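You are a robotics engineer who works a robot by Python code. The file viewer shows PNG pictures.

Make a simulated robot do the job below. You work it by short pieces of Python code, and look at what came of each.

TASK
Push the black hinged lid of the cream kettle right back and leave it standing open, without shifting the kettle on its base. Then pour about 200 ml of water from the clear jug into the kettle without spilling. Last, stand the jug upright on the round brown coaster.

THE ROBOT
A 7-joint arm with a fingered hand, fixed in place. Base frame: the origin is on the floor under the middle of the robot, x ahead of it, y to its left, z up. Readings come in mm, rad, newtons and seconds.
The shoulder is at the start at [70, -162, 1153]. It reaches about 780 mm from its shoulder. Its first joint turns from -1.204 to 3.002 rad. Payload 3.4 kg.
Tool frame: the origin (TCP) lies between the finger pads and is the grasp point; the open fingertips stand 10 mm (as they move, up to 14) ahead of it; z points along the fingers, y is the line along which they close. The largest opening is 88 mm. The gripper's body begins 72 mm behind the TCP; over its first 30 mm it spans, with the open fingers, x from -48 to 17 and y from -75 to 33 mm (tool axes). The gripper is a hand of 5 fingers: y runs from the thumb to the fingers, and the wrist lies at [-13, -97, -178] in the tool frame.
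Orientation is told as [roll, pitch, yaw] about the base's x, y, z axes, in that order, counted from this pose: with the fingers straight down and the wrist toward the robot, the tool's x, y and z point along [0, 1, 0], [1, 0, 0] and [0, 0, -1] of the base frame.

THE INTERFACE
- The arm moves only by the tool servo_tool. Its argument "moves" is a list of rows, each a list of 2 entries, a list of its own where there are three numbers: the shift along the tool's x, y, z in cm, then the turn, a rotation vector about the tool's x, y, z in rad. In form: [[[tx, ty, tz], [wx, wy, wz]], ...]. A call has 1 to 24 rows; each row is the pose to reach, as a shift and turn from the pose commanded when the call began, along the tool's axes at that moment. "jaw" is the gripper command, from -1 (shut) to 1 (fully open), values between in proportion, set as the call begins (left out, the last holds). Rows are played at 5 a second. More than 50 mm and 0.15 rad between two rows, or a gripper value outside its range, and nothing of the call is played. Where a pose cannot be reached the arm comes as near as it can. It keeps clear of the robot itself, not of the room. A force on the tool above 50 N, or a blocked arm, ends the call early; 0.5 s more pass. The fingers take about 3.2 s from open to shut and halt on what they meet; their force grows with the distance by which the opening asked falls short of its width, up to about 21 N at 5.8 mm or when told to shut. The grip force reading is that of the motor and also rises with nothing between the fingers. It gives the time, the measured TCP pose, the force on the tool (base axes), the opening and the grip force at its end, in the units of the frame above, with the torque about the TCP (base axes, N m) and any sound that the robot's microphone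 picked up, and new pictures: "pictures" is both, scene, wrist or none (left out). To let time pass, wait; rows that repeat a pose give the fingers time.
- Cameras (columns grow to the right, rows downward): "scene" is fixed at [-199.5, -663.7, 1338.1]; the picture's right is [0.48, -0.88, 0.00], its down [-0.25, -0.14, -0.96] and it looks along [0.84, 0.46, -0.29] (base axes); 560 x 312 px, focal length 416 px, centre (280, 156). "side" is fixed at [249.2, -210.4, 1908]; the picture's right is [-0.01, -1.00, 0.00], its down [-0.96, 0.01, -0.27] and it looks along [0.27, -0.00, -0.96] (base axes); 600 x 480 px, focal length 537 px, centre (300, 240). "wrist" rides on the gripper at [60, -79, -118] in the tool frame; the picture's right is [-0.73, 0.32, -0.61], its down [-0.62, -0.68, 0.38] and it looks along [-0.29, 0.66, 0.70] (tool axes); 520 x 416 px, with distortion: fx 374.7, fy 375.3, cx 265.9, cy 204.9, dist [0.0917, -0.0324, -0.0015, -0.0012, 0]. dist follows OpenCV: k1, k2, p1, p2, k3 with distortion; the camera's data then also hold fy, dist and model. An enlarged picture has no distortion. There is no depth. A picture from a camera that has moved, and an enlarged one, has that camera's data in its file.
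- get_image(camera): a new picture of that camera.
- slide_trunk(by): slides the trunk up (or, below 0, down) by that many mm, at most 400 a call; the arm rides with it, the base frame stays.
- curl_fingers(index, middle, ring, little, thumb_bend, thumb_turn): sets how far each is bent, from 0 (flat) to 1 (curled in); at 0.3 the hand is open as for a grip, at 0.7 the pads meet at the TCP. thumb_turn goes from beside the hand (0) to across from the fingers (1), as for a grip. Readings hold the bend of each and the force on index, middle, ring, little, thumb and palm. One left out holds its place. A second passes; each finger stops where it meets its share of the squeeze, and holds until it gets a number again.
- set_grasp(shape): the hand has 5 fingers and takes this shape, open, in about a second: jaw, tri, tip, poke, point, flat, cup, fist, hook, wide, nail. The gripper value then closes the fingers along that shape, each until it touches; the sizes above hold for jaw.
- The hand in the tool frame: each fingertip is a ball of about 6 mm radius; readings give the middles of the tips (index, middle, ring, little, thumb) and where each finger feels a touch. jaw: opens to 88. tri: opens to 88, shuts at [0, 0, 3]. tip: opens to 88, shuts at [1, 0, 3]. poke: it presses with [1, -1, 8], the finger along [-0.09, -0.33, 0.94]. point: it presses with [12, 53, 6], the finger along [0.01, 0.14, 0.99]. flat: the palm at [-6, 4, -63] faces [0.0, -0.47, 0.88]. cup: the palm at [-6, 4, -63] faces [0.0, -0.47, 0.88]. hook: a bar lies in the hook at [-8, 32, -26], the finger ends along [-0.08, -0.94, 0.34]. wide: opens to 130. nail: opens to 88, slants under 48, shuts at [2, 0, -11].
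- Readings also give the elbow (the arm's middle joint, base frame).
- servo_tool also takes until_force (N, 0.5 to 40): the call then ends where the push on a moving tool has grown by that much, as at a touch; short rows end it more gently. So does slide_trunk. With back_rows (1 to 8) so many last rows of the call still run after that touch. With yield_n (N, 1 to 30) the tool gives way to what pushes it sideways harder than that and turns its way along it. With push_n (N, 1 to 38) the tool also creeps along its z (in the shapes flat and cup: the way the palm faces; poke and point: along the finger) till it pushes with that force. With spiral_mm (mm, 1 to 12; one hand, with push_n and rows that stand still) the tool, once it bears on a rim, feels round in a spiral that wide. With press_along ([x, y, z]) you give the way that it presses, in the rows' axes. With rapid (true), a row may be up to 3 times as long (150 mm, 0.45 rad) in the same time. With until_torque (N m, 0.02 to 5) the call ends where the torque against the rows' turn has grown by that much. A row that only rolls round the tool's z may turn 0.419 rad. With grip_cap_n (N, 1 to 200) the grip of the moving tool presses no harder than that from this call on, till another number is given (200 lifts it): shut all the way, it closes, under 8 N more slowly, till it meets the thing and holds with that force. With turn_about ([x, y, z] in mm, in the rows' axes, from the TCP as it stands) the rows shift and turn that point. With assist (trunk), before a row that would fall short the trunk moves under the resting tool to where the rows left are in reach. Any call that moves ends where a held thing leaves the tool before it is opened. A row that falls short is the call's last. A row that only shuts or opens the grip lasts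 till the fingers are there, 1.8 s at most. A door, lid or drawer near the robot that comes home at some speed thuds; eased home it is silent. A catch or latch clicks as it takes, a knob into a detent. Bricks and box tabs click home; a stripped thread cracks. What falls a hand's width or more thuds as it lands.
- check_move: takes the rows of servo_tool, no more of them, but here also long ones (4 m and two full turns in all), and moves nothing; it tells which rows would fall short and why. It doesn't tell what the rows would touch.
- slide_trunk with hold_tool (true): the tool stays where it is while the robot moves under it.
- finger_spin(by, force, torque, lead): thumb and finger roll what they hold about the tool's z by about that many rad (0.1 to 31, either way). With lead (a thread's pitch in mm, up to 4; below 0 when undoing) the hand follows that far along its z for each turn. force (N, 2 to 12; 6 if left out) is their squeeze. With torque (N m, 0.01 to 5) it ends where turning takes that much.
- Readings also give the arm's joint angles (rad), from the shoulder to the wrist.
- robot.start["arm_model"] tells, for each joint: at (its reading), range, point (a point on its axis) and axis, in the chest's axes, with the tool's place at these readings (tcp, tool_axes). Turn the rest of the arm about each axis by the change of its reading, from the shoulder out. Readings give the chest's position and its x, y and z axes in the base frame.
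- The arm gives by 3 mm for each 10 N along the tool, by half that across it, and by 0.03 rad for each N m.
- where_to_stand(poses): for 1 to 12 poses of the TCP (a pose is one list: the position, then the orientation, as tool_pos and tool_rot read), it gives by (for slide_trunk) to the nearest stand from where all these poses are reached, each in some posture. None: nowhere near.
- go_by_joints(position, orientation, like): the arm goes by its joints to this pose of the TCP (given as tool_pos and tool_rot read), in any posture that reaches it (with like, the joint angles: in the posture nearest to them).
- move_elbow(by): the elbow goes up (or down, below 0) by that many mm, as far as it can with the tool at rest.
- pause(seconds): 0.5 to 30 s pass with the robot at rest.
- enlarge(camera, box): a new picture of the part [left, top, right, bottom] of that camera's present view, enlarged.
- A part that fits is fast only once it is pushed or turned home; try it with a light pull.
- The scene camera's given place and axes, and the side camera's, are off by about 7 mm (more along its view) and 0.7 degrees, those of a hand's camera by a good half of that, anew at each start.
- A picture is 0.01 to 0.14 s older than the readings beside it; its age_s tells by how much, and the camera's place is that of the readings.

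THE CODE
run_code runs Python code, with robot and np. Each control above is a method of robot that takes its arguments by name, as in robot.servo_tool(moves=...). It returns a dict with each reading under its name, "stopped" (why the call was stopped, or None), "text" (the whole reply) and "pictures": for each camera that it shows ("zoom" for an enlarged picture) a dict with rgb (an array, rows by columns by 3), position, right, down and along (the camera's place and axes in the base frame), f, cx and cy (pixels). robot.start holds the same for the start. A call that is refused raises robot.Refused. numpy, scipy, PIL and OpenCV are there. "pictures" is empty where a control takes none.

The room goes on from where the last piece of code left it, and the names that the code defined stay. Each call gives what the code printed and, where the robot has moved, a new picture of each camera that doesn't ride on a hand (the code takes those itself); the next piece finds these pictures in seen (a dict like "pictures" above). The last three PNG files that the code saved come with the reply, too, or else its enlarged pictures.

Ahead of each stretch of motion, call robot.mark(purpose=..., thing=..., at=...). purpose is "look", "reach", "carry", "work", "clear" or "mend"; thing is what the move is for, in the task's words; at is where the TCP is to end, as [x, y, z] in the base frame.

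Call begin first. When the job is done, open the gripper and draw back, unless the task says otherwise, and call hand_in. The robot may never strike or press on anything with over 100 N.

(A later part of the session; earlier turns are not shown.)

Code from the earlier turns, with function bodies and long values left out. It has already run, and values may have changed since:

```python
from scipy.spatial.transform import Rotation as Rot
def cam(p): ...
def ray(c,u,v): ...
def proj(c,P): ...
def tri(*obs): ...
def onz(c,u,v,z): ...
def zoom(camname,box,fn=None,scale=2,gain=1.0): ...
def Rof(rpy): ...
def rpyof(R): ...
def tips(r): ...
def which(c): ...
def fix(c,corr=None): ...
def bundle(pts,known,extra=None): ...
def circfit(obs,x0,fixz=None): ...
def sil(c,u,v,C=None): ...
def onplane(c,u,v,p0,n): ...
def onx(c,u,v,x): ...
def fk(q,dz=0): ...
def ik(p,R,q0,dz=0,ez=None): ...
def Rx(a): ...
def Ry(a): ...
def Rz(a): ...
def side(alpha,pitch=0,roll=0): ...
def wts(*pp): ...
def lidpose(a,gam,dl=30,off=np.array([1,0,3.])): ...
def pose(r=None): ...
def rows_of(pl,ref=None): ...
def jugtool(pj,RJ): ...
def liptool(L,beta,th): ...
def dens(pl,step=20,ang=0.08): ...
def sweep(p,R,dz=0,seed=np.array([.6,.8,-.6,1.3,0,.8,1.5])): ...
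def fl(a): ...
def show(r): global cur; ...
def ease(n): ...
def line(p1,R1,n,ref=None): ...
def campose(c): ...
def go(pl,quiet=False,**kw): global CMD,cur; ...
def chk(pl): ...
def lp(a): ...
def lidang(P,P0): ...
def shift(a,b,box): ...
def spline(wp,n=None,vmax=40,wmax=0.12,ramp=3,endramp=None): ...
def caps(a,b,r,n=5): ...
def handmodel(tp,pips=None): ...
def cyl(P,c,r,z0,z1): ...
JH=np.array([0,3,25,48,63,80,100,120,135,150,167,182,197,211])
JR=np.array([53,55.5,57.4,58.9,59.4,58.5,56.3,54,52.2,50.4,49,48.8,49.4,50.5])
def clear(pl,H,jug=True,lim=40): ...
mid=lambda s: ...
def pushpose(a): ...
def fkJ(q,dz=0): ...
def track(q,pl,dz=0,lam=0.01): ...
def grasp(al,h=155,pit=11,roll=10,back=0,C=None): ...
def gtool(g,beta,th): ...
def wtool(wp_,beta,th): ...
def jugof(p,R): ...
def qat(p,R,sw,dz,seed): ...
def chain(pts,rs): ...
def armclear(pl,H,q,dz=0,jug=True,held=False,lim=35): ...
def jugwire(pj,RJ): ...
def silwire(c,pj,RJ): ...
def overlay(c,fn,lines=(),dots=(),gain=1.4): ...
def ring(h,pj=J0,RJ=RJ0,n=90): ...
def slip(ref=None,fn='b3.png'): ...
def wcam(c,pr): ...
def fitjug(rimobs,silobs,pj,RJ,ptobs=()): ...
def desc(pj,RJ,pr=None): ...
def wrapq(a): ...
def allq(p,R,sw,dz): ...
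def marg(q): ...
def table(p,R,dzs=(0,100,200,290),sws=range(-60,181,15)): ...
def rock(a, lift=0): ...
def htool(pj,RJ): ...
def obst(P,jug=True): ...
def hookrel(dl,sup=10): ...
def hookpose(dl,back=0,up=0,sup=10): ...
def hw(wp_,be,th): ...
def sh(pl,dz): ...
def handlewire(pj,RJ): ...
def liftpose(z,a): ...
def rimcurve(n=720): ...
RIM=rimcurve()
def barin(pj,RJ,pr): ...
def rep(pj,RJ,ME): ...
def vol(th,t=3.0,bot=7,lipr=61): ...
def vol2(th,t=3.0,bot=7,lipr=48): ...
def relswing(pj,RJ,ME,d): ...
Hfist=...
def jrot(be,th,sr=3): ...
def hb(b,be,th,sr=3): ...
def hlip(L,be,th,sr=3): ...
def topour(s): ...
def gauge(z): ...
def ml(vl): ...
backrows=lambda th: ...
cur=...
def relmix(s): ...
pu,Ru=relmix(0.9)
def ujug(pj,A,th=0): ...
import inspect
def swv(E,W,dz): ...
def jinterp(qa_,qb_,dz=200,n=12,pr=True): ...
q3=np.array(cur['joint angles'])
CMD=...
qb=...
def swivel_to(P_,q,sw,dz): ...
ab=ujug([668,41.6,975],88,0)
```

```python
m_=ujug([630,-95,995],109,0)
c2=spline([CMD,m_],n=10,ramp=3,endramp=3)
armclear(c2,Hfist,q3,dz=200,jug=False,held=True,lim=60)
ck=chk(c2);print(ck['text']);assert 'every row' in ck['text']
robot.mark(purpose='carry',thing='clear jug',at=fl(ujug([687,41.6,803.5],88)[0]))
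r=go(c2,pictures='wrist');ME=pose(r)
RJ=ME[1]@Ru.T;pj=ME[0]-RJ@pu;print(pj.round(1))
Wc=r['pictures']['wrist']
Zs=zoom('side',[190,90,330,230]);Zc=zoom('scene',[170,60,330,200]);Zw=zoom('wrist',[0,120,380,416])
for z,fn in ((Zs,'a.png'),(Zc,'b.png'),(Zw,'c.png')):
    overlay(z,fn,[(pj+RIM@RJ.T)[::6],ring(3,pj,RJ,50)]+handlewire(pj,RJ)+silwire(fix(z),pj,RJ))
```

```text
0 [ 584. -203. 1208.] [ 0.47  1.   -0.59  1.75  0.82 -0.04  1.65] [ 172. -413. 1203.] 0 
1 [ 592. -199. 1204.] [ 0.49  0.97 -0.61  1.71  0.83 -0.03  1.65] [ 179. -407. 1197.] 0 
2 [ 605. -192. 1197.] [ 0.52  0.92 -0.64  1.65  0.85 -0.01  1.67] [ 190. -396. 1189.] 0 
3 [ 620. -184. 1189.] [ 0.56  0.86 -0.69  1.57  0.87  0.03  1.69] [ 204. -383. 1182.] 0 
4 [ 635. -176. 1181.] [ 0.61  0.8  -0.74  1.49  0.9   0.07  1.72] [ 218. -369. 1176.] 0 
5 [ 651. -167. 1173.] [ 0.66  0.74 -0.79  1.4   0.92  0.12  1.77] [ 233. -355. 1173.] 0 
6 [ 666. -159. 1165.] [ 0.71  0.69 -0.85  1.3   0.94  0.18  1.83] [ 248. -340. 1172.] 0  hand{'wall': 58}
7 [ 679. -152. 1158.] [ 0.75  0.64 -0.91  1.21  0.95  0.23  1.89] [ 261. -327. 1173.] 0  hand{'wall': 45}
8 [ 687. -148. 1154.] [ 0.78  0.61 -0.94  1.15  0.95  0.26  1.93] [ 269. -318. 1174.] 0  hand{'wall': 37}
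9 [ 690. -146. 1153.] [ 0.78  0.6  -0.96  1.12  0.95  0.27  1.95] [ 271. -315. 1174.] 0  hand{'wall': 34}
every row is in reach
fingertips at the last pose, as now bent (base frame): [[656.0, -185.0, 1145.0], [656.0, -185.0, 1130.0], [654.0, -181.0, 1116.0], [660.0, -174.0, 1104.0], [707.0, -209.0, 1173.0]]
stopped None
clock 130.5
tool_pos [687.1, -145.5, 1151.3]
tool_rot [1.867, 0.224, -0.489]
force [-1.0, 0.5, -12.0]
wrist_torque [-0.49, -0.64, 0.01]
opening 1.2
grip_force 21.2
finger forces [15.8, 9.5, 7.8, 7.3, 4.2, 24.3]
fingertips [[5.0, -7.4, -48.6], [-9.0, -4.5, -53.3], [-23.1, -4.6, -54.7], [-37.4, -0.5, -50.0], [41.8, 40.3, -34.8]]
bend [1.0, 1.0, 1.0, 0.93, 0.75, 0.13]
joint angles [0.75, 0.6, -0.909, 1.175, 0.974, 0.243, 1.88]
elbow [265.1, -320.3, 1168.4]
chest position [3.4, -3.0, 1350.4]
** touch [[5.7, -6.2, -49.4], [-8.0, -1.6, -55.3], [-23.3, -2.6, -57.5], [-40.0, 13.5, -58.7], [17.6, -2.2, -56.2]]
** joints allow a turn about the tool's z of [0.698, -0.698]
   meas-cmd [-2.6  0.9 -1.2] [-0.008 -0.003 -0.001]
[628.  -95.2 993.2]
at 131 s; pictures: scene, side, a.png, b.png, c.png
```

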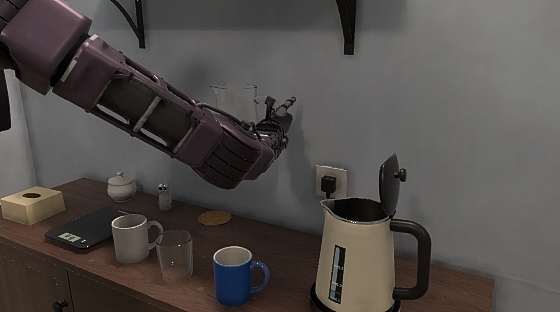

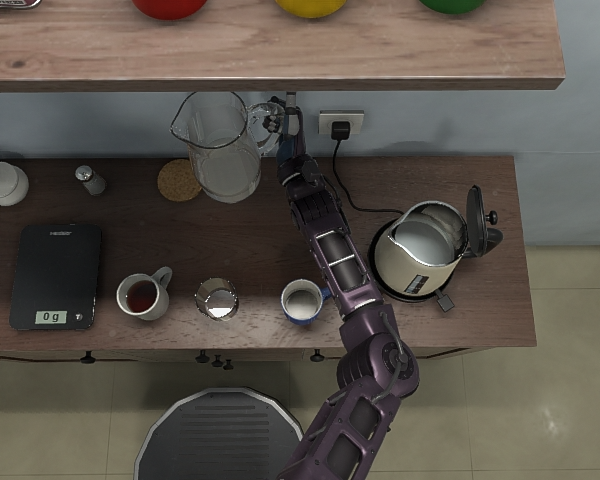

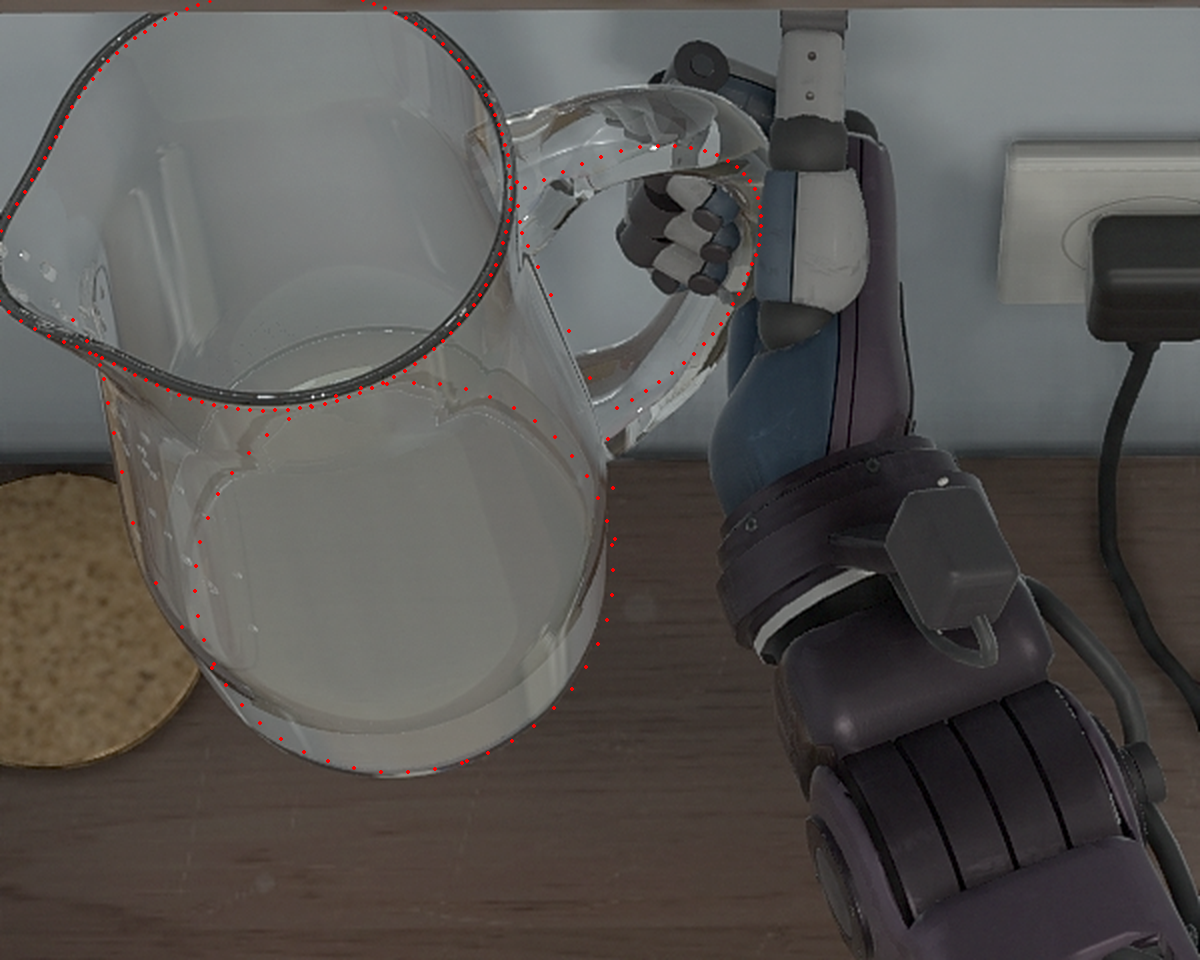

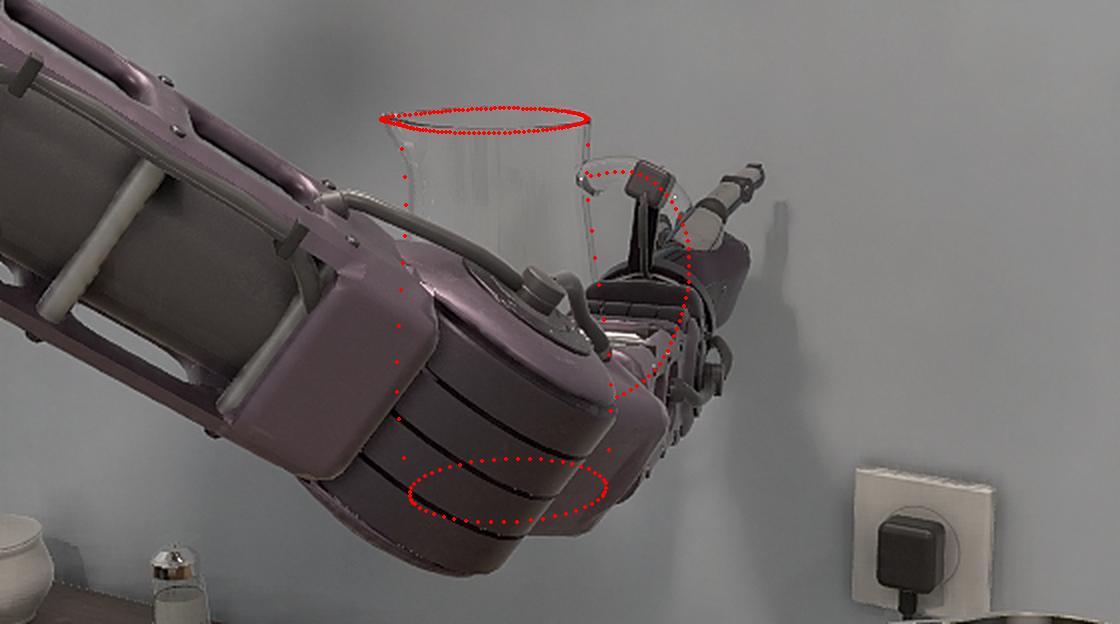

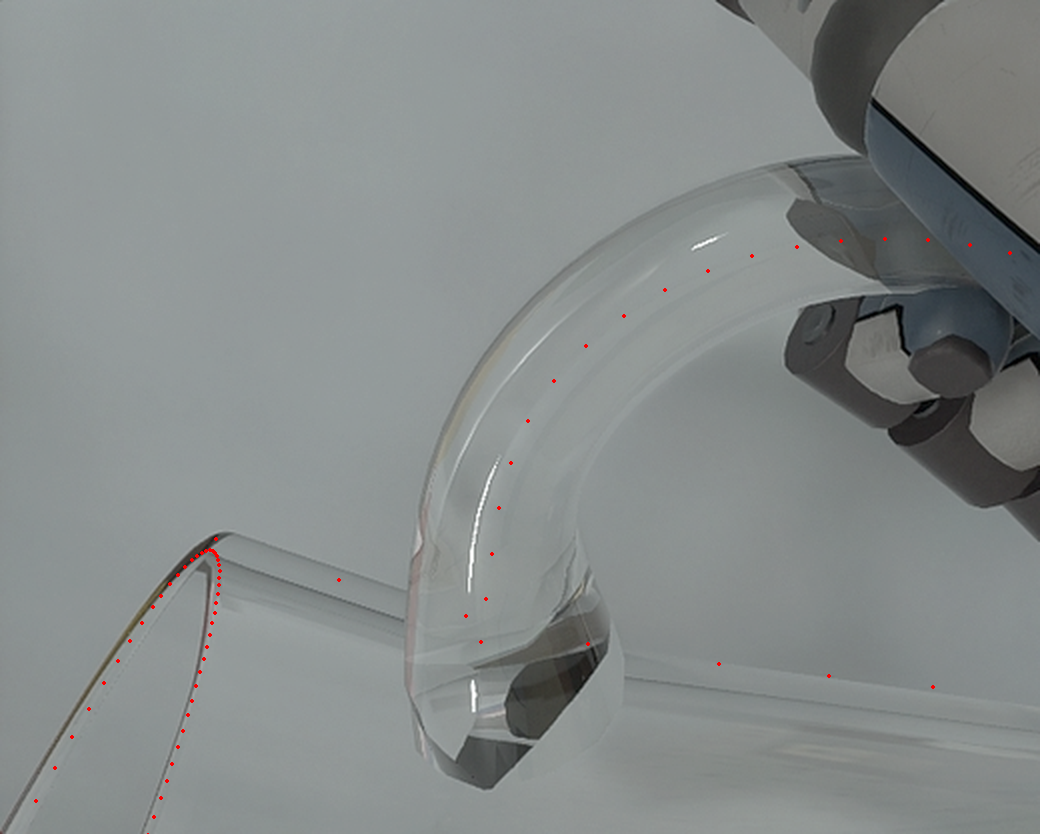

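```python
q_=np.array(cur['joint angles']);p,R,P,J=fkJ(q_,200);print('sw',swv(P[3],P[5],200))
for sw in (95,100,105):
    qq,E_=swivel_to(CMD,q_,sw,200);print(sw,qq.round(2),round(E_[2]-P[3][2]))
robot.mark(purpose='carry',thing='clear jug',at=fl(ujug([687,41.6,803.5],88)[0]))
r=robot.move_elbow(by=72);show(r);print(r['text'][:200])
print('meas-cmd',(pose(r)[0]-CMD[0]).round(1),Rot.from_matrix(pose(r)[1]@CMD[1].T).as_rotvec().round(3))
q_=np.array(cur['joint angles']);p,R,P,J=fkJ(q_,200);print('sw',swv(P[3],P[5],200))
low=(CMD[0]-[0,0,140],CMD[1])
c3=spline([low,ujug([664,-10,846],97),ujug([686,41.6,816],88)],n=12,ramp=3,endramp=4)+[ujug([686,41.6,802],88)]
armclear([low]+c3,Hfist,q_,dz=60,jug=False,held=True,lim=45)
print(chk(sh(c3,-140))['text'])
```

```text
sw 63.869991568748404
95 [ 1.08  0.67 -1.57  1.13  1.57  0.55  1.73] 61
100 [ 1.13  0.67 -1.68  1.13  1.64  0.6   1.73] 70
105 [ 1.18  0.66 -1.79  1.13  1.71  0.65  1.74] 80
stopped None
clock 132.1
tool_pos [687.1, -146.3, 1151.2]
tool_rot [1.869, 0.226, -0.489]
force [0.6, 1.0, -10.6]
wrist_torque [-0.48, -0.72, -0.02]
opening 1.2
grip_force 20.5
finger forces [15.5, 9.9, 8.6, 7.0, 4.6, 24.9]
fingertips [[5.0, -7.4, -48.6], [-9.6, -4.9, -54.3], [-23.1, -4.6, -54.7], [-37.4, -0.5, -50.0], [41.8, 40.3, -34.8]]
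bend [1.0, 1.0, 1.0, 0.93, 0.75, 0.13]
joint angles [1.145, 0.684, -1.71, 1.173, 1.696, 0.616, 1.672]
elbow [303.3, -334.2, 1242.5]
chest position [3.8, -2.8, 1350.5]
** touch [[5.3, -6.7, -49.1], [-7.9, -2.7, -54.5], [-23.5, -2.0, -56.9], [-39.9, 12.6, -58.4], [18.4, -2.1, -56.6]]
clock: 132.1
tool_pos: [687.1, -146.3, 1151.2]
tool_rot: [1.869, 0.226, -0.489]
force: [0.6, 1.0, -10.6]
wrist_torque: [-0.48, -0.72, -0.02]
opening: 1.2
grip_force: 20.5
shape: hook
bend: [1.0, 1.0, 
meas-cmd [-2.6  0.1 -1.3] [-0.005 -0.003 -0.002]
sw 100.97379449670463
0 [ 690. -146. 1013.] [ 1.15  0.67 -1.72  1.12  1.66  0.62  1.73] [ 305. -330. 1102.] 0  hand{'wall': 34}
1 [ 690. -144. 1013.] [ 1.15  0.66 -1.71  1.13  1.68  0.61  1.71] [ 306. -329. 1101.] 0  hand{'wall': 34}
2 [ 693. -136. 1013.] [ 1.13  0.65 -1.69  1.14  1.74  0.61  1.63] [ 307. -324. 1098.] 0  hand{'wall': 33}
3 [ 697. -124. 1012.] [ 1.12  0.61 -1.66  1.15  1.84  0.62  1.5 ] [ 311. -316. 1093.] 0  hand{'wall': 31}
4 [ 701. -109. 1012.] [ 1.11  0.57 -1.63  1.15  1.96  0.64  1.37] [ 315. -305. 1088.] 0  hand{'wall': 29} JUG{'wall': 45}
5 [ 706.  -94. 1010.] [ 1.1   0.52 -1.62  1.14  2.05  0.67  1.26] [ 320. -291. 1083.] 0  hand{'wall': 28} JUG{'wall': 38}
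6 [ 710.  -79. 1006.] [ 1.09  0.47 -1.61  1.11  2.13  0.71  1.17] [ 325. -275. 1077.] 0  hand{'wall': 26} JUG{'wall': 31}
7 [ 714.  -65. 1000.] [ 1.07  0.4  -1.6   1.07  2.18  0.76  1.11] [ 329. -256. 1071.] 0  hand{'wall': 25} JUG{'wall': 24}
8 [717. -52. 992.] [ 1.06  0.34 -1.59  1.    2.21  0.8   1.07] [ 332. -236. 1064.] 0  hand{'wall': 25} arm{'glass': 41} JUG{'wall': 18, 'table': 37}
9 [720. -41. 984.] [ 1.04  0.27 -1.58  0.93  2.22  0.83  1.06] [ 333. -216. 1058.] 0  hand{'wall': 25} arm{'glass': 33} JUG{'wall': 12, 'table': 29}
10 [722. -34. 978.] [ 1.03  0.22 -1.58  0.87  2.23  0.85  1.06] [ 333. -201. 1054.] 0  hand{'glass': 44, 'wall': 25} arm{'glass': 29} JUG{'wall': 8, 'table': 23}
11 [723. -29. 975.] [ 1.02  0.19 -1.57  0.83  2.23  0.86  1.06] [ 333. -191. 1052.] 0  hand{'glass': 42, 'wall': 25} arm{'glass': 26} JUG{'wall': 6, 'table': 20}
12 [723. -28. 974.] [ 1.02  0.18 -1.57  0.82  2.23  0.86  1.06] [ 333. -188. 1051.] 0  hand{'glass': 42, 'wall': 25} arm{'glass': 25} JUG{'wall': 5, 'table': 19}
13 [723. -28. 960.] [ 1.01  0.14 -1.59  0.72  2.18  0.85  1.13] [ 331. -175. 1046.] 0  hand{'glass': 36, 'wall': 25} arm{'glass': 16} JUG{'wall': 5, 'table': 5}
every row is in reach
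fingertips at the last pose, as now bent (base frame): [[678.0, -53.0, 1092.0], [678.0, -53.0, 1076.0], [678.0, -49.0, 1063.0], [685.0, -44.0, 1051.0], [717.0, -93.0, 1119.0]]
at 132 s; pictures: scene, side
```

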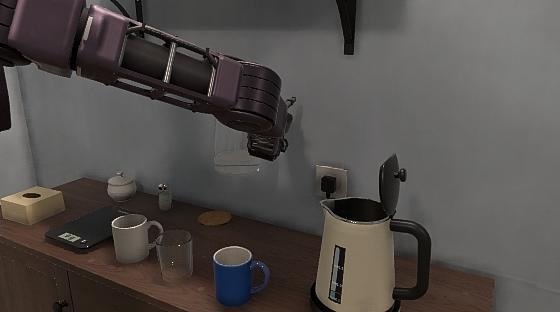

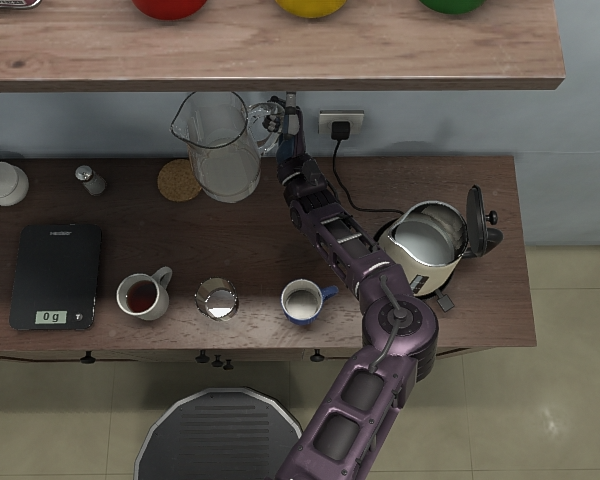

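```python
r=robot.slide_trunk(by=-140);CMD=(CMD[0]+[0,0,-140],CMD[1]);show(r);ME=pose(r)
print('meas-cmd',(ME[0]-CMD[0]).round(1),Rot.from_matrix(ME[1]@CMD[1].T).as_rotvec().round(3))
RJ=ME[1]@Ru.T;pj=ME[0]-RJ@pu;print(pj.round(1))
Zs=zoom('side',[170,105,320,235],'a.png',2,1.4);Zc=zoom('scene',[190,125,310,235],'b.png',2,1.4)
overlay(Zc,'c.png',[(pj+RIM@RJ.T)[::12],ring(3,pj,RJ,50)]+silwire(fix(Zc),pj,RJ))
```

```text
stopped None
clock 134.7
tool_pos [685.9, -147.9, 1012.5]
tool_rot [1.87, 0.226, -0.489]
force [-0.2, 0.0, -10.5]
wrist_torque [-0.46, -0.63, 0.01]
opening 1.2
grip_force 21.0
finger forces [15.3, 9.7, 8.5, 6.7, 4.5, 25.2]
fingertips [[4.8, -9.4, -49.4], [-9.6, -4.9, -54.3], [-23.1, -4.6, -54.7], [-37.4, -0.5, -50.0], [41.8, 40.3, -34.8]]
bend [1.0, 1.0, 1.0, 0.93, 0.75, 0.13]
joint angles [1.14, 0.686, -1.695, 1.171, 1.686, 0.609, 1.676]
elbow [304.0, -335.0, 1100.8]
chest position [2.7, -3.1, 1212.6]
** touch [[5.9, -6.8, -50.7], [-7.6, -2.4, -55.2], [-22.9, -2.0, -56.9], [-39.7, 12.3, -58.6], [17.3, -2.3, -56.9]]
meas-cmd [-3.8 -1.5 -0. ] [-0.004 -0.003 -0.002]
[626.8 -97.  854.6]
at 135 s; pictures: scene, side, a.png, b.png, c.png
```

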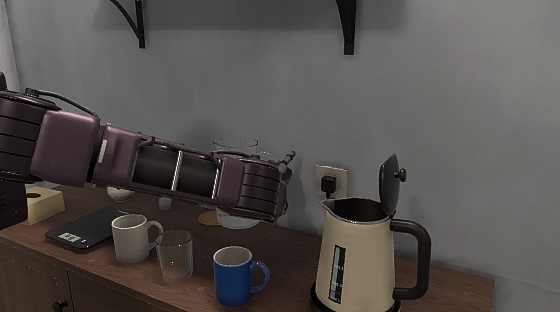

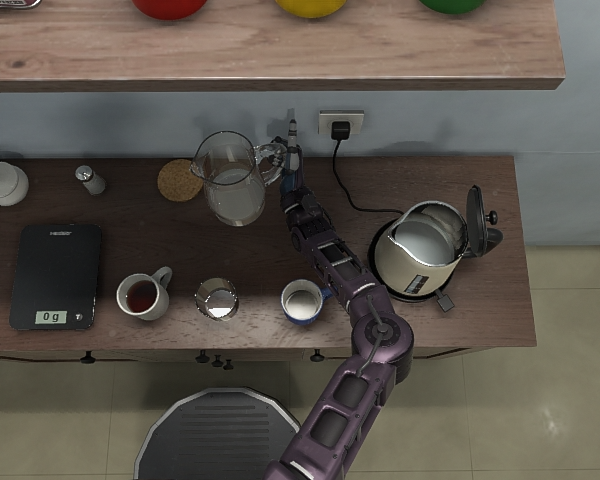

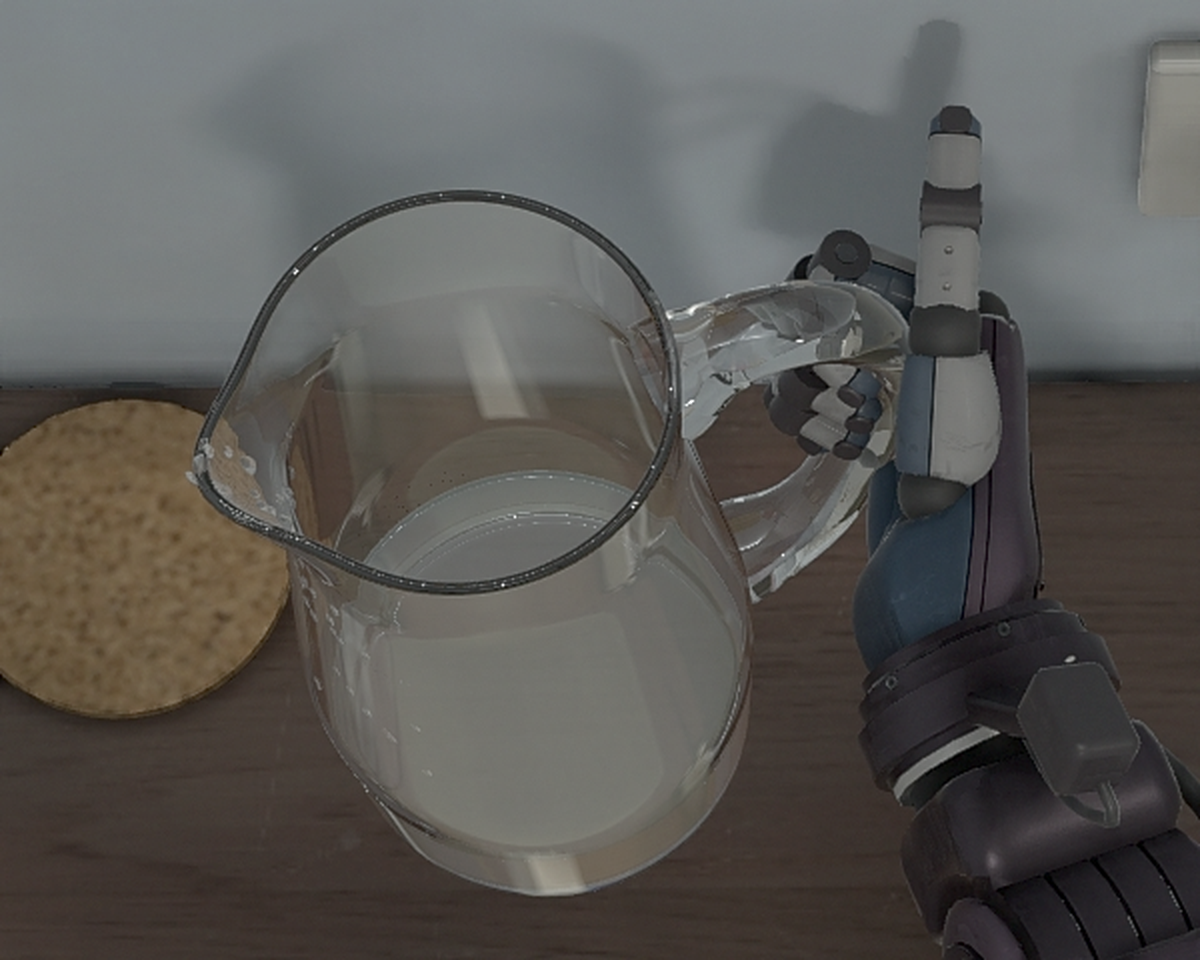

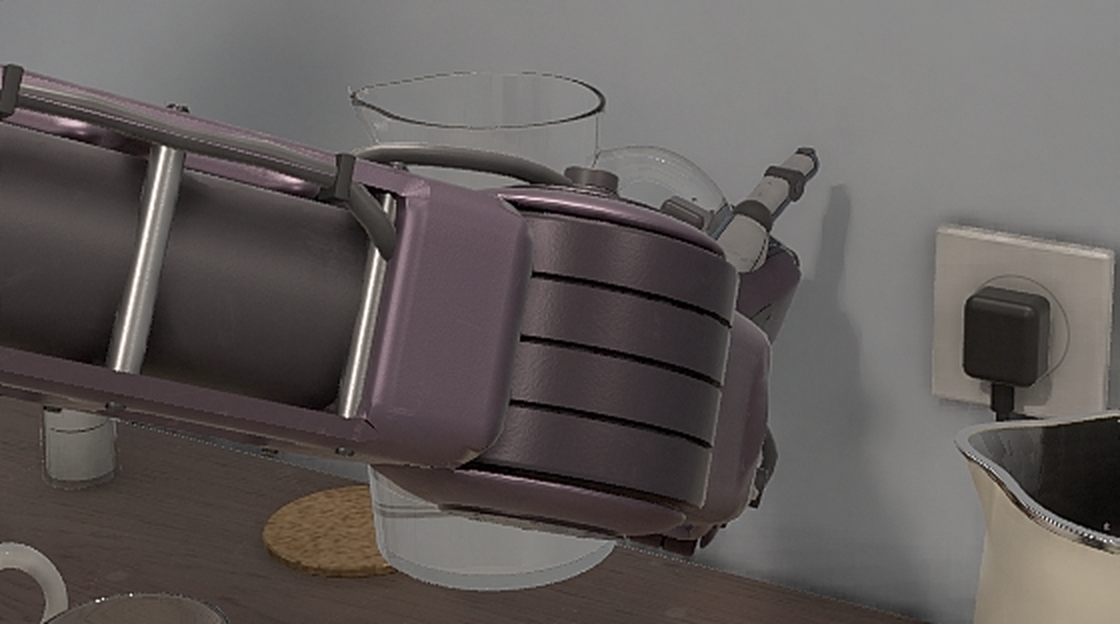

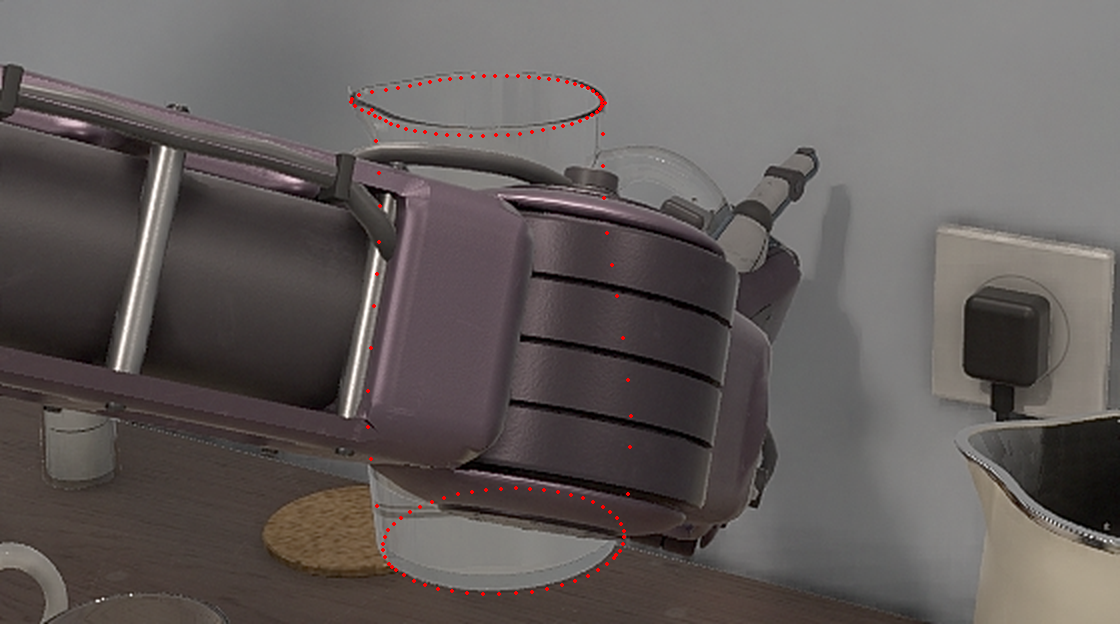

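```python
rimobs=[(Zs,[(465,196),(380,212),(296,271),(245,358),(207,440),(230,512),(340,562),(450,587),(560,566),(634,505),(674,390),(655,300),(580,228)]),
        (Zc,[(500,73),(440,76),(570,78),(603,100),(570,119),(490,127),(420,121),(375,107)])]
silobs=[(Zs,[(300,640),(325,725),(375,802),(420,855),(490,886),(560,894),(630,880),(700,828),(740,755),(752,660),(738,555),(712,490)]),
        (Zc,[(370,480),(374,520),(382,555),(420,578),(490,589),(560,581),(605,562),(600,140)])]
pj2,RJ2,mx,sd=fitjug(rimobs,silobs,pj,RJ);print(pj2.round(1),mx,sd,'axis',RJ2[:,2].round(4));rep(pj2,RJ2,ME)
print('model axis',RJ[:,2].round(4))
overlay(Zs,'a.png',[(pj2+RIM@RJ2.T)[::12],ring(3,pj2,RJ2,50)]+silwire(fix(Zs),pj2,RJ2)+[np.array([[694.9+50*np.cos(a),41.6+50*np.sin(a),803.5] for a in np.linspace(0,6.28,40)])])
overlay(Zc,'c.png',[(pj2+RIM@RJ2.T)[::12],ring(3,pj2,RJ2,50)]+silwire(fix(Zc),pj2,RJ2))
print(JH,JR)
```

```text
[627.6 -92.4 856.7] 49.3984451334469 11.825821646389718 axis [-0.    -0.012  1.   ]
base [627.6 -92.4 856.7] tilt 0.7 toward -91.3 lip [ 604.2  -36.4 1068.4] lowest 856.1 side-roll -0.3
 in tool: grip pt [-23.1 -74.6  13.8] axis [ 0.936 -0.219  0.277] spout [-0.344 -0.747  0.57 ]
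   touch az 174.0 r 97.8 h 149.4
   touch az 175.0 r 98.9 h 134.5
   touch az 174.0 r 94.9 h 119.7
   touch az 180.0 r 100.4 h 100.4
   touch az 173.0 r 108.8 h 157.4
az 111.8 fwd tilt -0.6
 bar in tool [[14.6, 0.6, -43.2], [4.4, 5.4, -48.2], [-5.7, 8.2, -51.6], [-18.2, 10.3, -54.6], [-31.4, 10.9, -56.5], [-44.0, 10.5, -57.6]]
delta 52.7
model axis [-0.003  0.004  1.   ]
[  0   3  25  48  63  80 100 120 135 150 167 182 197 211] [53.  55.5 57.4 58.9 59.4 58.5 56.3 54.  52.2 50.4 49.  48.8 49.4 50.5]
at 135 s; pictures: a.png, c.png
```

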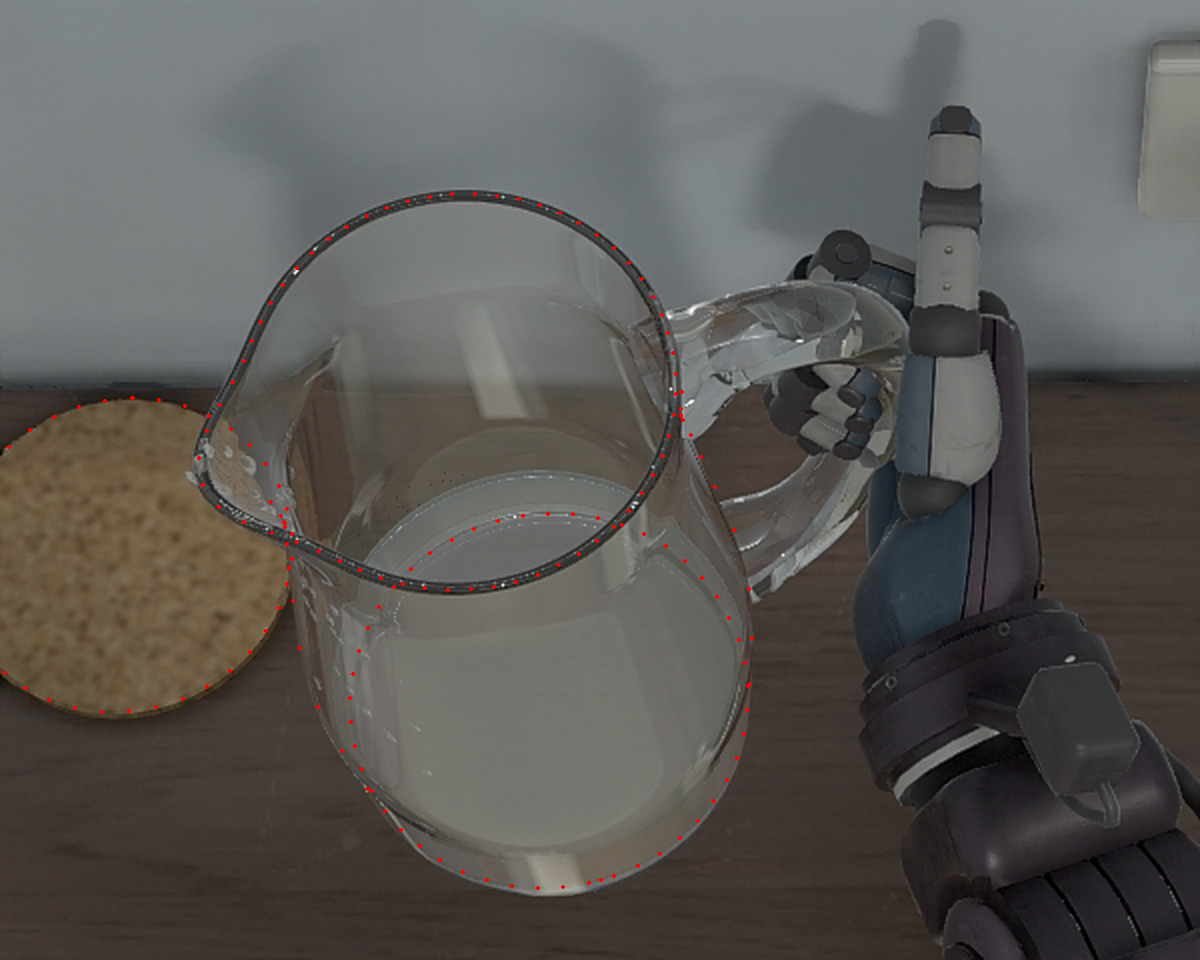

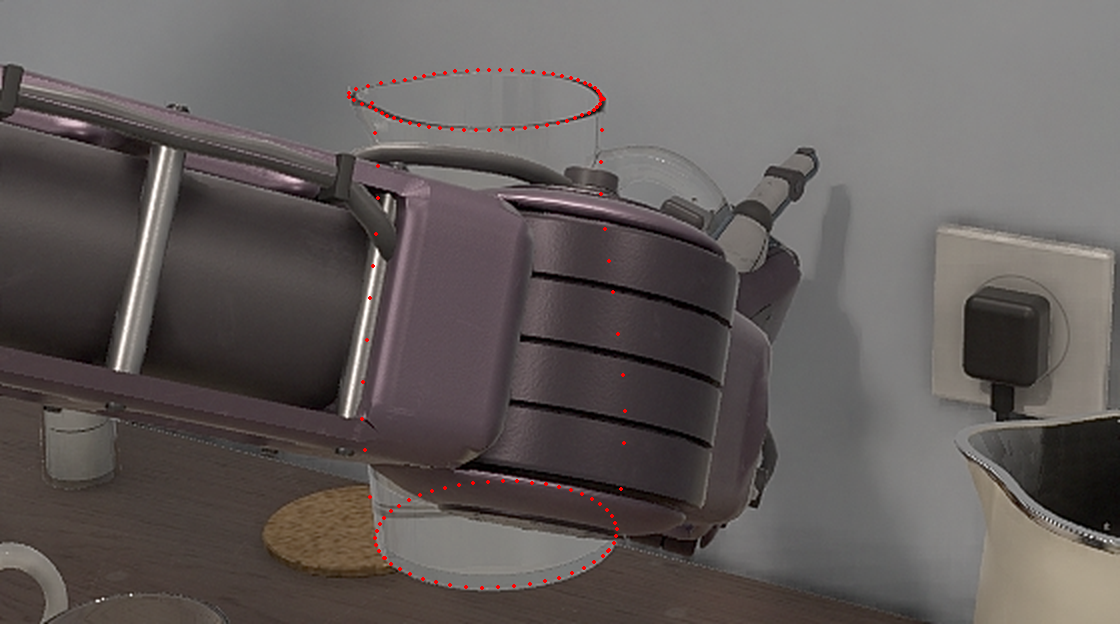

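```python
src=inspect.getsource(fitjug).replace("def fitjug","def fitjug2").replace("np.linspace(-40,40,161)","np.linspace(-260,260,2081)").replace("r.append((np.hypot(P[:,0],P[:,1])-np.interp(P[:,2],JH,JR)).min())","r.append(np.maximum(np.maximum(np.hypot(P[:,0],P[:,1])-np.interp(P[:,2],JH,JR),-P[:,2]),P[:,2]-212).min())")
exec(src)
pj2,RJ2,mx,sd=fitjug2(rimobs,silobs,pj,RJ);print(pj2.round(1),round(mx,2),round(sd,2),'axis',RJ2[:,2].round(4),'az',np.degrees(np.arctan2(RJ2[1,0],RJ2[0,0])).round(1))
assert mx<3 and np.linalg.norm(pj2-pj)<8
pu_old,Ru_old=pu.copy(),Ru.copy()
pu=RJ2.T@(ME[0]-pj2);Ru=RJ2.T@ME[1];prel,Rrel=pu.copy(),Ru.copy()
q_=np.array(cur['joint angles'])
c3=spline([CMD,ujug([661,-10,846],99),ujug([685,41.6,815],89)],n=14,ramp=3,endramp=5)
armclear(c3[6:]+[ujug([687,41.6,803],89)],Hfist,q_,dz=61,jug=False,held=True,lim=45)
ck=chk(c3+[ujug([688,41.6,799],89)]);print(ck['text']);assert 'every row' in ck['text']
robot.mark(purpose='carry',thing='clear jug',at=fl(ujug([687,41.6,803.5],89)[0]))
r=go(c3);ME=pose(r);pj,RJ=jugof(*ME);print(pj.round(1),RJ[:,2].round(4))
Zs=zoom('side',[110,105,260,235],'a.png',2,1.4);Zc=zoom('scene',[160,125,280,235],'b.png',2,1.4);Zg=zoom('scene',[130,170,290,290],'c.png',2,1.4)
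```

```text
[625.9 -93.3 857.2] 1.74 0.76 axis [ 0.006 -0.008  1.   ] az 109.4
0 [ 709.  -75. 1003.] [ 1.07  0.46 -1.6   1.09  2.09  0.7   1.19] [ 324. -272. 1075.] 0  hand{'wall': 27} JUG{'wall': 33}
1 [712. -64. 998.] [ 1.06  0.4  -1.59  1.05  2.13  0.74  1.13] [ 327. -256. 1069.] 0  hand{'wall': 26} JUG{'wall': 27, 'table': 42}
2 [715. -53. 991.] [ 1.05  0.35 -1.58  1.    2.17  0.78  1.09] [ 330. -239. 1063.] 0  hand{'wall': 26} arm{'glass': 41} JUG{'wall': 21, 'table': 36}
3 [718. -44. 984.] [ 1.03  0.29 -1.57  0.95  2.18  0.81  1.07] [ 331. -223. 1058.] 0  hand{'wall': 26} arm{'glass': 33} JUG{'wall': 16, 'table': 29}
4 [719. -37. 979.] [ 1.02  0.25 -1.57  0.89  2.19  0.83  1.06] [ 331. -209. 1054.] 0  hand{'glass': 43, 'wall': 26} arm{'glass': 29} JUG{'wall': 13, 'table': 23}
5 [721. -33. 974.] [ 1.02  0.21 -1.56  0.85  2.19  0.84  1.06] [ 332. -198. 1051.] 0  hand{'glass': 41, 'wall': 26} arm{'glass': 26} JUG{'wall': 10, 'table': 19}
6 [722. -30. 972.] [ 1.01  0.19 -1.56  0.82  2.2   0.85  1.06] [ 332. -191. 1050.] 0  hand{'glass': 40, 'wall': 26} arm{'glass': 24} JUG{'wall': 8, 'table': 17}
7 [722. -29. 971.] [ 1.01  0.18 -1.56  0.81  2.2   0.85  1.06] [ 332. -189. 1049.] 0  hand{'glass': 40, 'wall': 26} arm{'glass': 23} JUG{'wall': 8, 'table': 16}
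8 [724. -29. 959.] [ 1.    0.14 -1.58  0.71  2.15  0.83  1.14] [ 330. -176. 1046.] 0  hand{'glass': 37, 'wall': 24} arm{'glass': 16} JUG{'wall': 6, 'table': 4}
every row is in reach
fingertips at the last pose, as now bent (base frame): [[679.0, -53.0, 947.0], [679.0, -54.0, 931.0], [680.0, -50.0, 918.0], [687.0, -45.0, 905.0], [719.0, -93.0, 975.0]]
stopped None
clock 138.0
tool_pos [718.7, -28.1, 970.6]
tool_rot [1.861, 0.215, -0.841]
force [-0.3, -0.7, -10.7]
wrist_torque [-0.68, -0.44, 0.03]
opening 1.2
grip_force 20.9
finger forces [15.5, 9.8, 8.5, 6.7, 4.6, 25.6]
fingertips [[4.8, -9.4, -49.4], [-8.8, -5.7, -53.9], [-23.1, -4.6, -54.7], [-37.4, -0.5, -50.0], [41.8, 40.3, -34.8]]
bend [1.0, 1.0, 1.0, 0.93, 0.75, 0.13]
joint angles [1.012, 0.211, -1.564, 0.883, 2.22, 0.869, 1.018]
elbow [333.3, -200.2, 1050.9]
chest position [3.1, -1.2, 1212.1]
** touch [[5.6, -6.2, -51.4], [-8.3, -2.7, -55.0], [-22.7, -1.7, -57.3], [-40.5, 13.4, -58.9], [18.2, -1.1, -56.8]]
** joints allow a turn about the tool's z of [2.094, -0.349]
   meas-cmd [-3.1  0.9 -0.5] [-0.005  0.002  0.006]
[681.2  41.6 814.2] [0.002 0.004 1.   ]
at 138 s; pictures: scene, side, a.png, b.png, c.png
```

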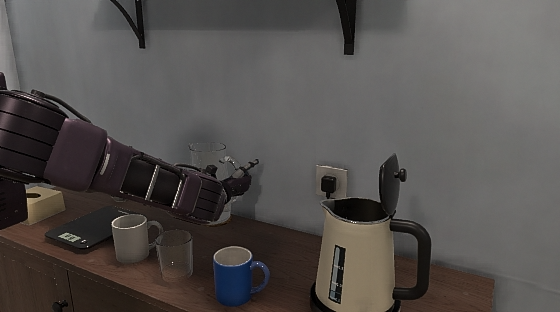

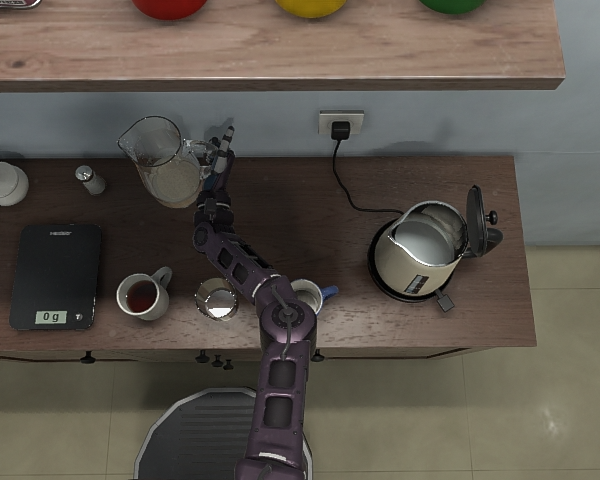

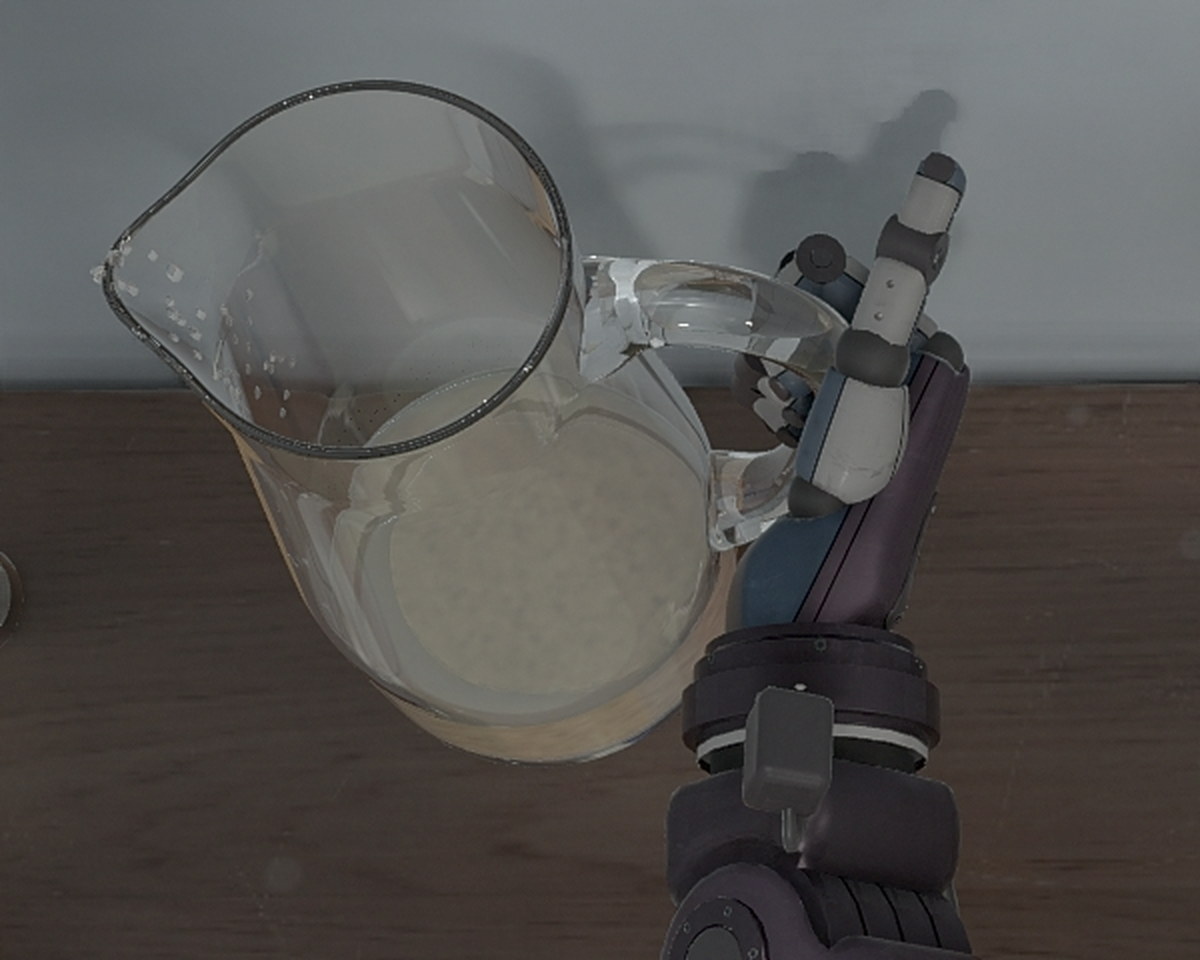

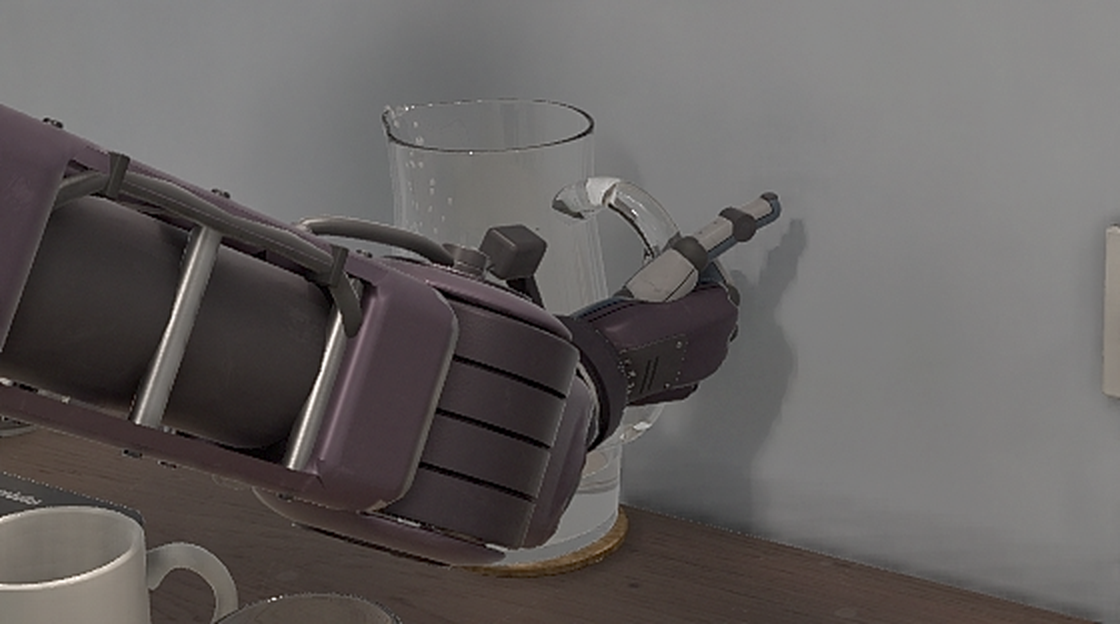

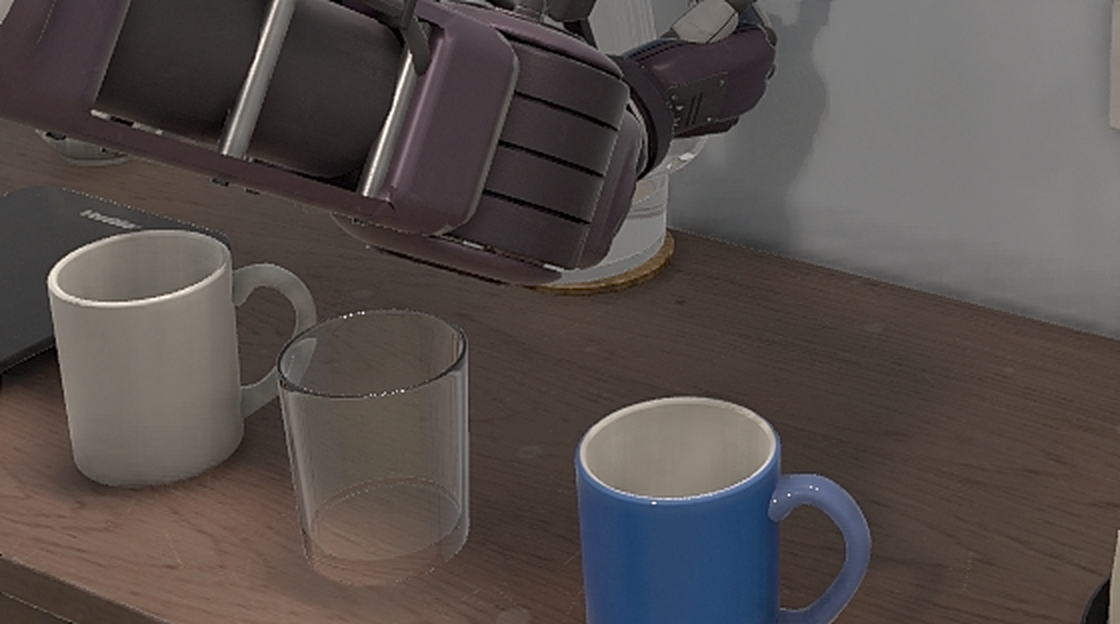

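```python
rimobs=[(Zs,[(375,85),(290,100),(220,148),(160,203),(110,268),(135,330),(200,393),(280,443),(355,454),(440,435),(525,370),(566,270),(545,175),(470,108)]),
        (Zc,[(500,99),(440,103),(560,103),(592,123),(560,143),(480,152),(420,147),(395,138)])]
silobs=[(Zs,[(235,442),(268,527),(300,595),(345,655),(410,724),(480,760),(545,766),(620,748),(675,710),(690,400)]),
        (Zc,[(391,165),(394,215),(595,170),(603,270),(620,475),(618,510),(590,543),(550,559)])]
pj2,RJ2,mx,sd=fitjug2(rimobs,silobs,pj,RJ);print(pj2.round(1),round(mx,2),round(sd,2),'axis',RJ2[:,2].round(4),'az',np.degrees(np.arctan2(RJ2[1,0],RJ2[0,0])).round(1))
print('thumb tip',(ME[0]+ME[1]@np.array(cur['fingertips'][4])).round(1))
o,d=ray(fix(Zs),1050/2,383/2);print('table back edge',(o+d*(799-o[2])/d[2]).round(1))
```

```text
[679.6  44.2 812.7] 2.26 0.82 axis [ 0.008 -0.005  1.   ] az 92.0
thumb tip [715.5 -92.4 991.4]
table back edge [ 750.6 -100.8  799. ]
at 138 s; pictures: none, as the robot has not moved
```

```python
def about(P_,c,Rd,d): return c+Rd@(P_[0]-c)+np.array(d,float),Rd@P_[1]
cc=pj2+(CMD[0]-ME[0]);C0=CMD
pl=[about(C0,cc,Rz(-1.5*s),[7.5*s,-2.6*s,z]) for s,z in ((.2,-1),(.55,-3),(.85,-5),(1,-7),(1,-8.4),(1,-9.6),(1,-10.7),(1,-11.7),(1,-12.6),(1,-13.4),(1,-14.2))]
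ck=chk(pl);print(ck['text']);assert 'every row' in ck['text']
robot.mark(purpose='carry',thing='clear jug',at=fl(pl[-2][0]))
r=go(pl,until_force=8);ME=pose(r);pj,RJ=jugof(*ME);print(pj.round(1),RJ[:,2].round(4));print([l for l in r['text'].split('\n') if 'sound' in l or 'stop' in l])
Zs=zoom('side',[110,105,260,235],'a.png',2,1.4);Zc=zoom('scene',[160,125,280,235],'b.png',2,1.4);Zg=zoom('side',[160,220,300,340],'c.png',2,1.6)
```

```text
every row is in reach
fingertips at the last pose, as now bent (base frame): [[681.0, -56.0, 948.0], [681.0, -56.0, 933.0], [682.0, -52.0, 920.0], [689.0, -48.0, 907.0], [719.0, -97.0, 977.0]]
stopped stopped in row 10: the force on the tool changed by as much as was asked; the commanded pose now lies on the row's line, as far along as the tool got
clock 140.4
tool_pos [725.2, -32.4, 961.9]
tool_rot [1.863, 0.221, -0.865]
force [0.6, 0.2, -7.5]
wrist_torque [-0.59, -0.42, 0.0]
opening 1.2
grip_force 21.5
finger forces [14.8, 9.2, 8.7, 6.8, 6.6, 22.2]
fingertips [[5.0, -9.1, -50.0], [-8.8, -5.7, -53.9], [-23.1, -4.6, -54.7], [-37.4, -0.5, -50.0], [41.8, 40.3, -34.8]]
bend [1.0, 1.0, 1.0, 0.93, 0.75, 0.13]
joint angles [1.002, 0.162, -1.557, 0.773, 2.19, 0.853, 1.072]
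elbow [330.2, -183.6, 1044.7]
chest position [2.6, -0.7, 1211.4]
** touch [[6.2, -6.0, -50.9], [-8.3, -3.0, -55.5], [-22.4, -1.2, -56.9], [-39.9, 12.6, -59.3], [19.0, -2.2, -56.8]]
** joints allow a turn about the tool's z of [0.873, -0.175]
** stopped in row 10 the force on the tool changed by as much as was asked; the commanded pose now lies on the row's line, as far along as the tool got
   meas-cmd [0. 0. 0.] [0. 0. 0.]
[689.   39.1 806. ] [ 0.004 -0.001  1.   ]
["stopped in row 10: the force on the tool changed by as much as was asked; the commanded pose now lies on the row's line, as far along as the tool got"]
at 140 s; pictures: scene, side, a.png, b.png, c.png
```

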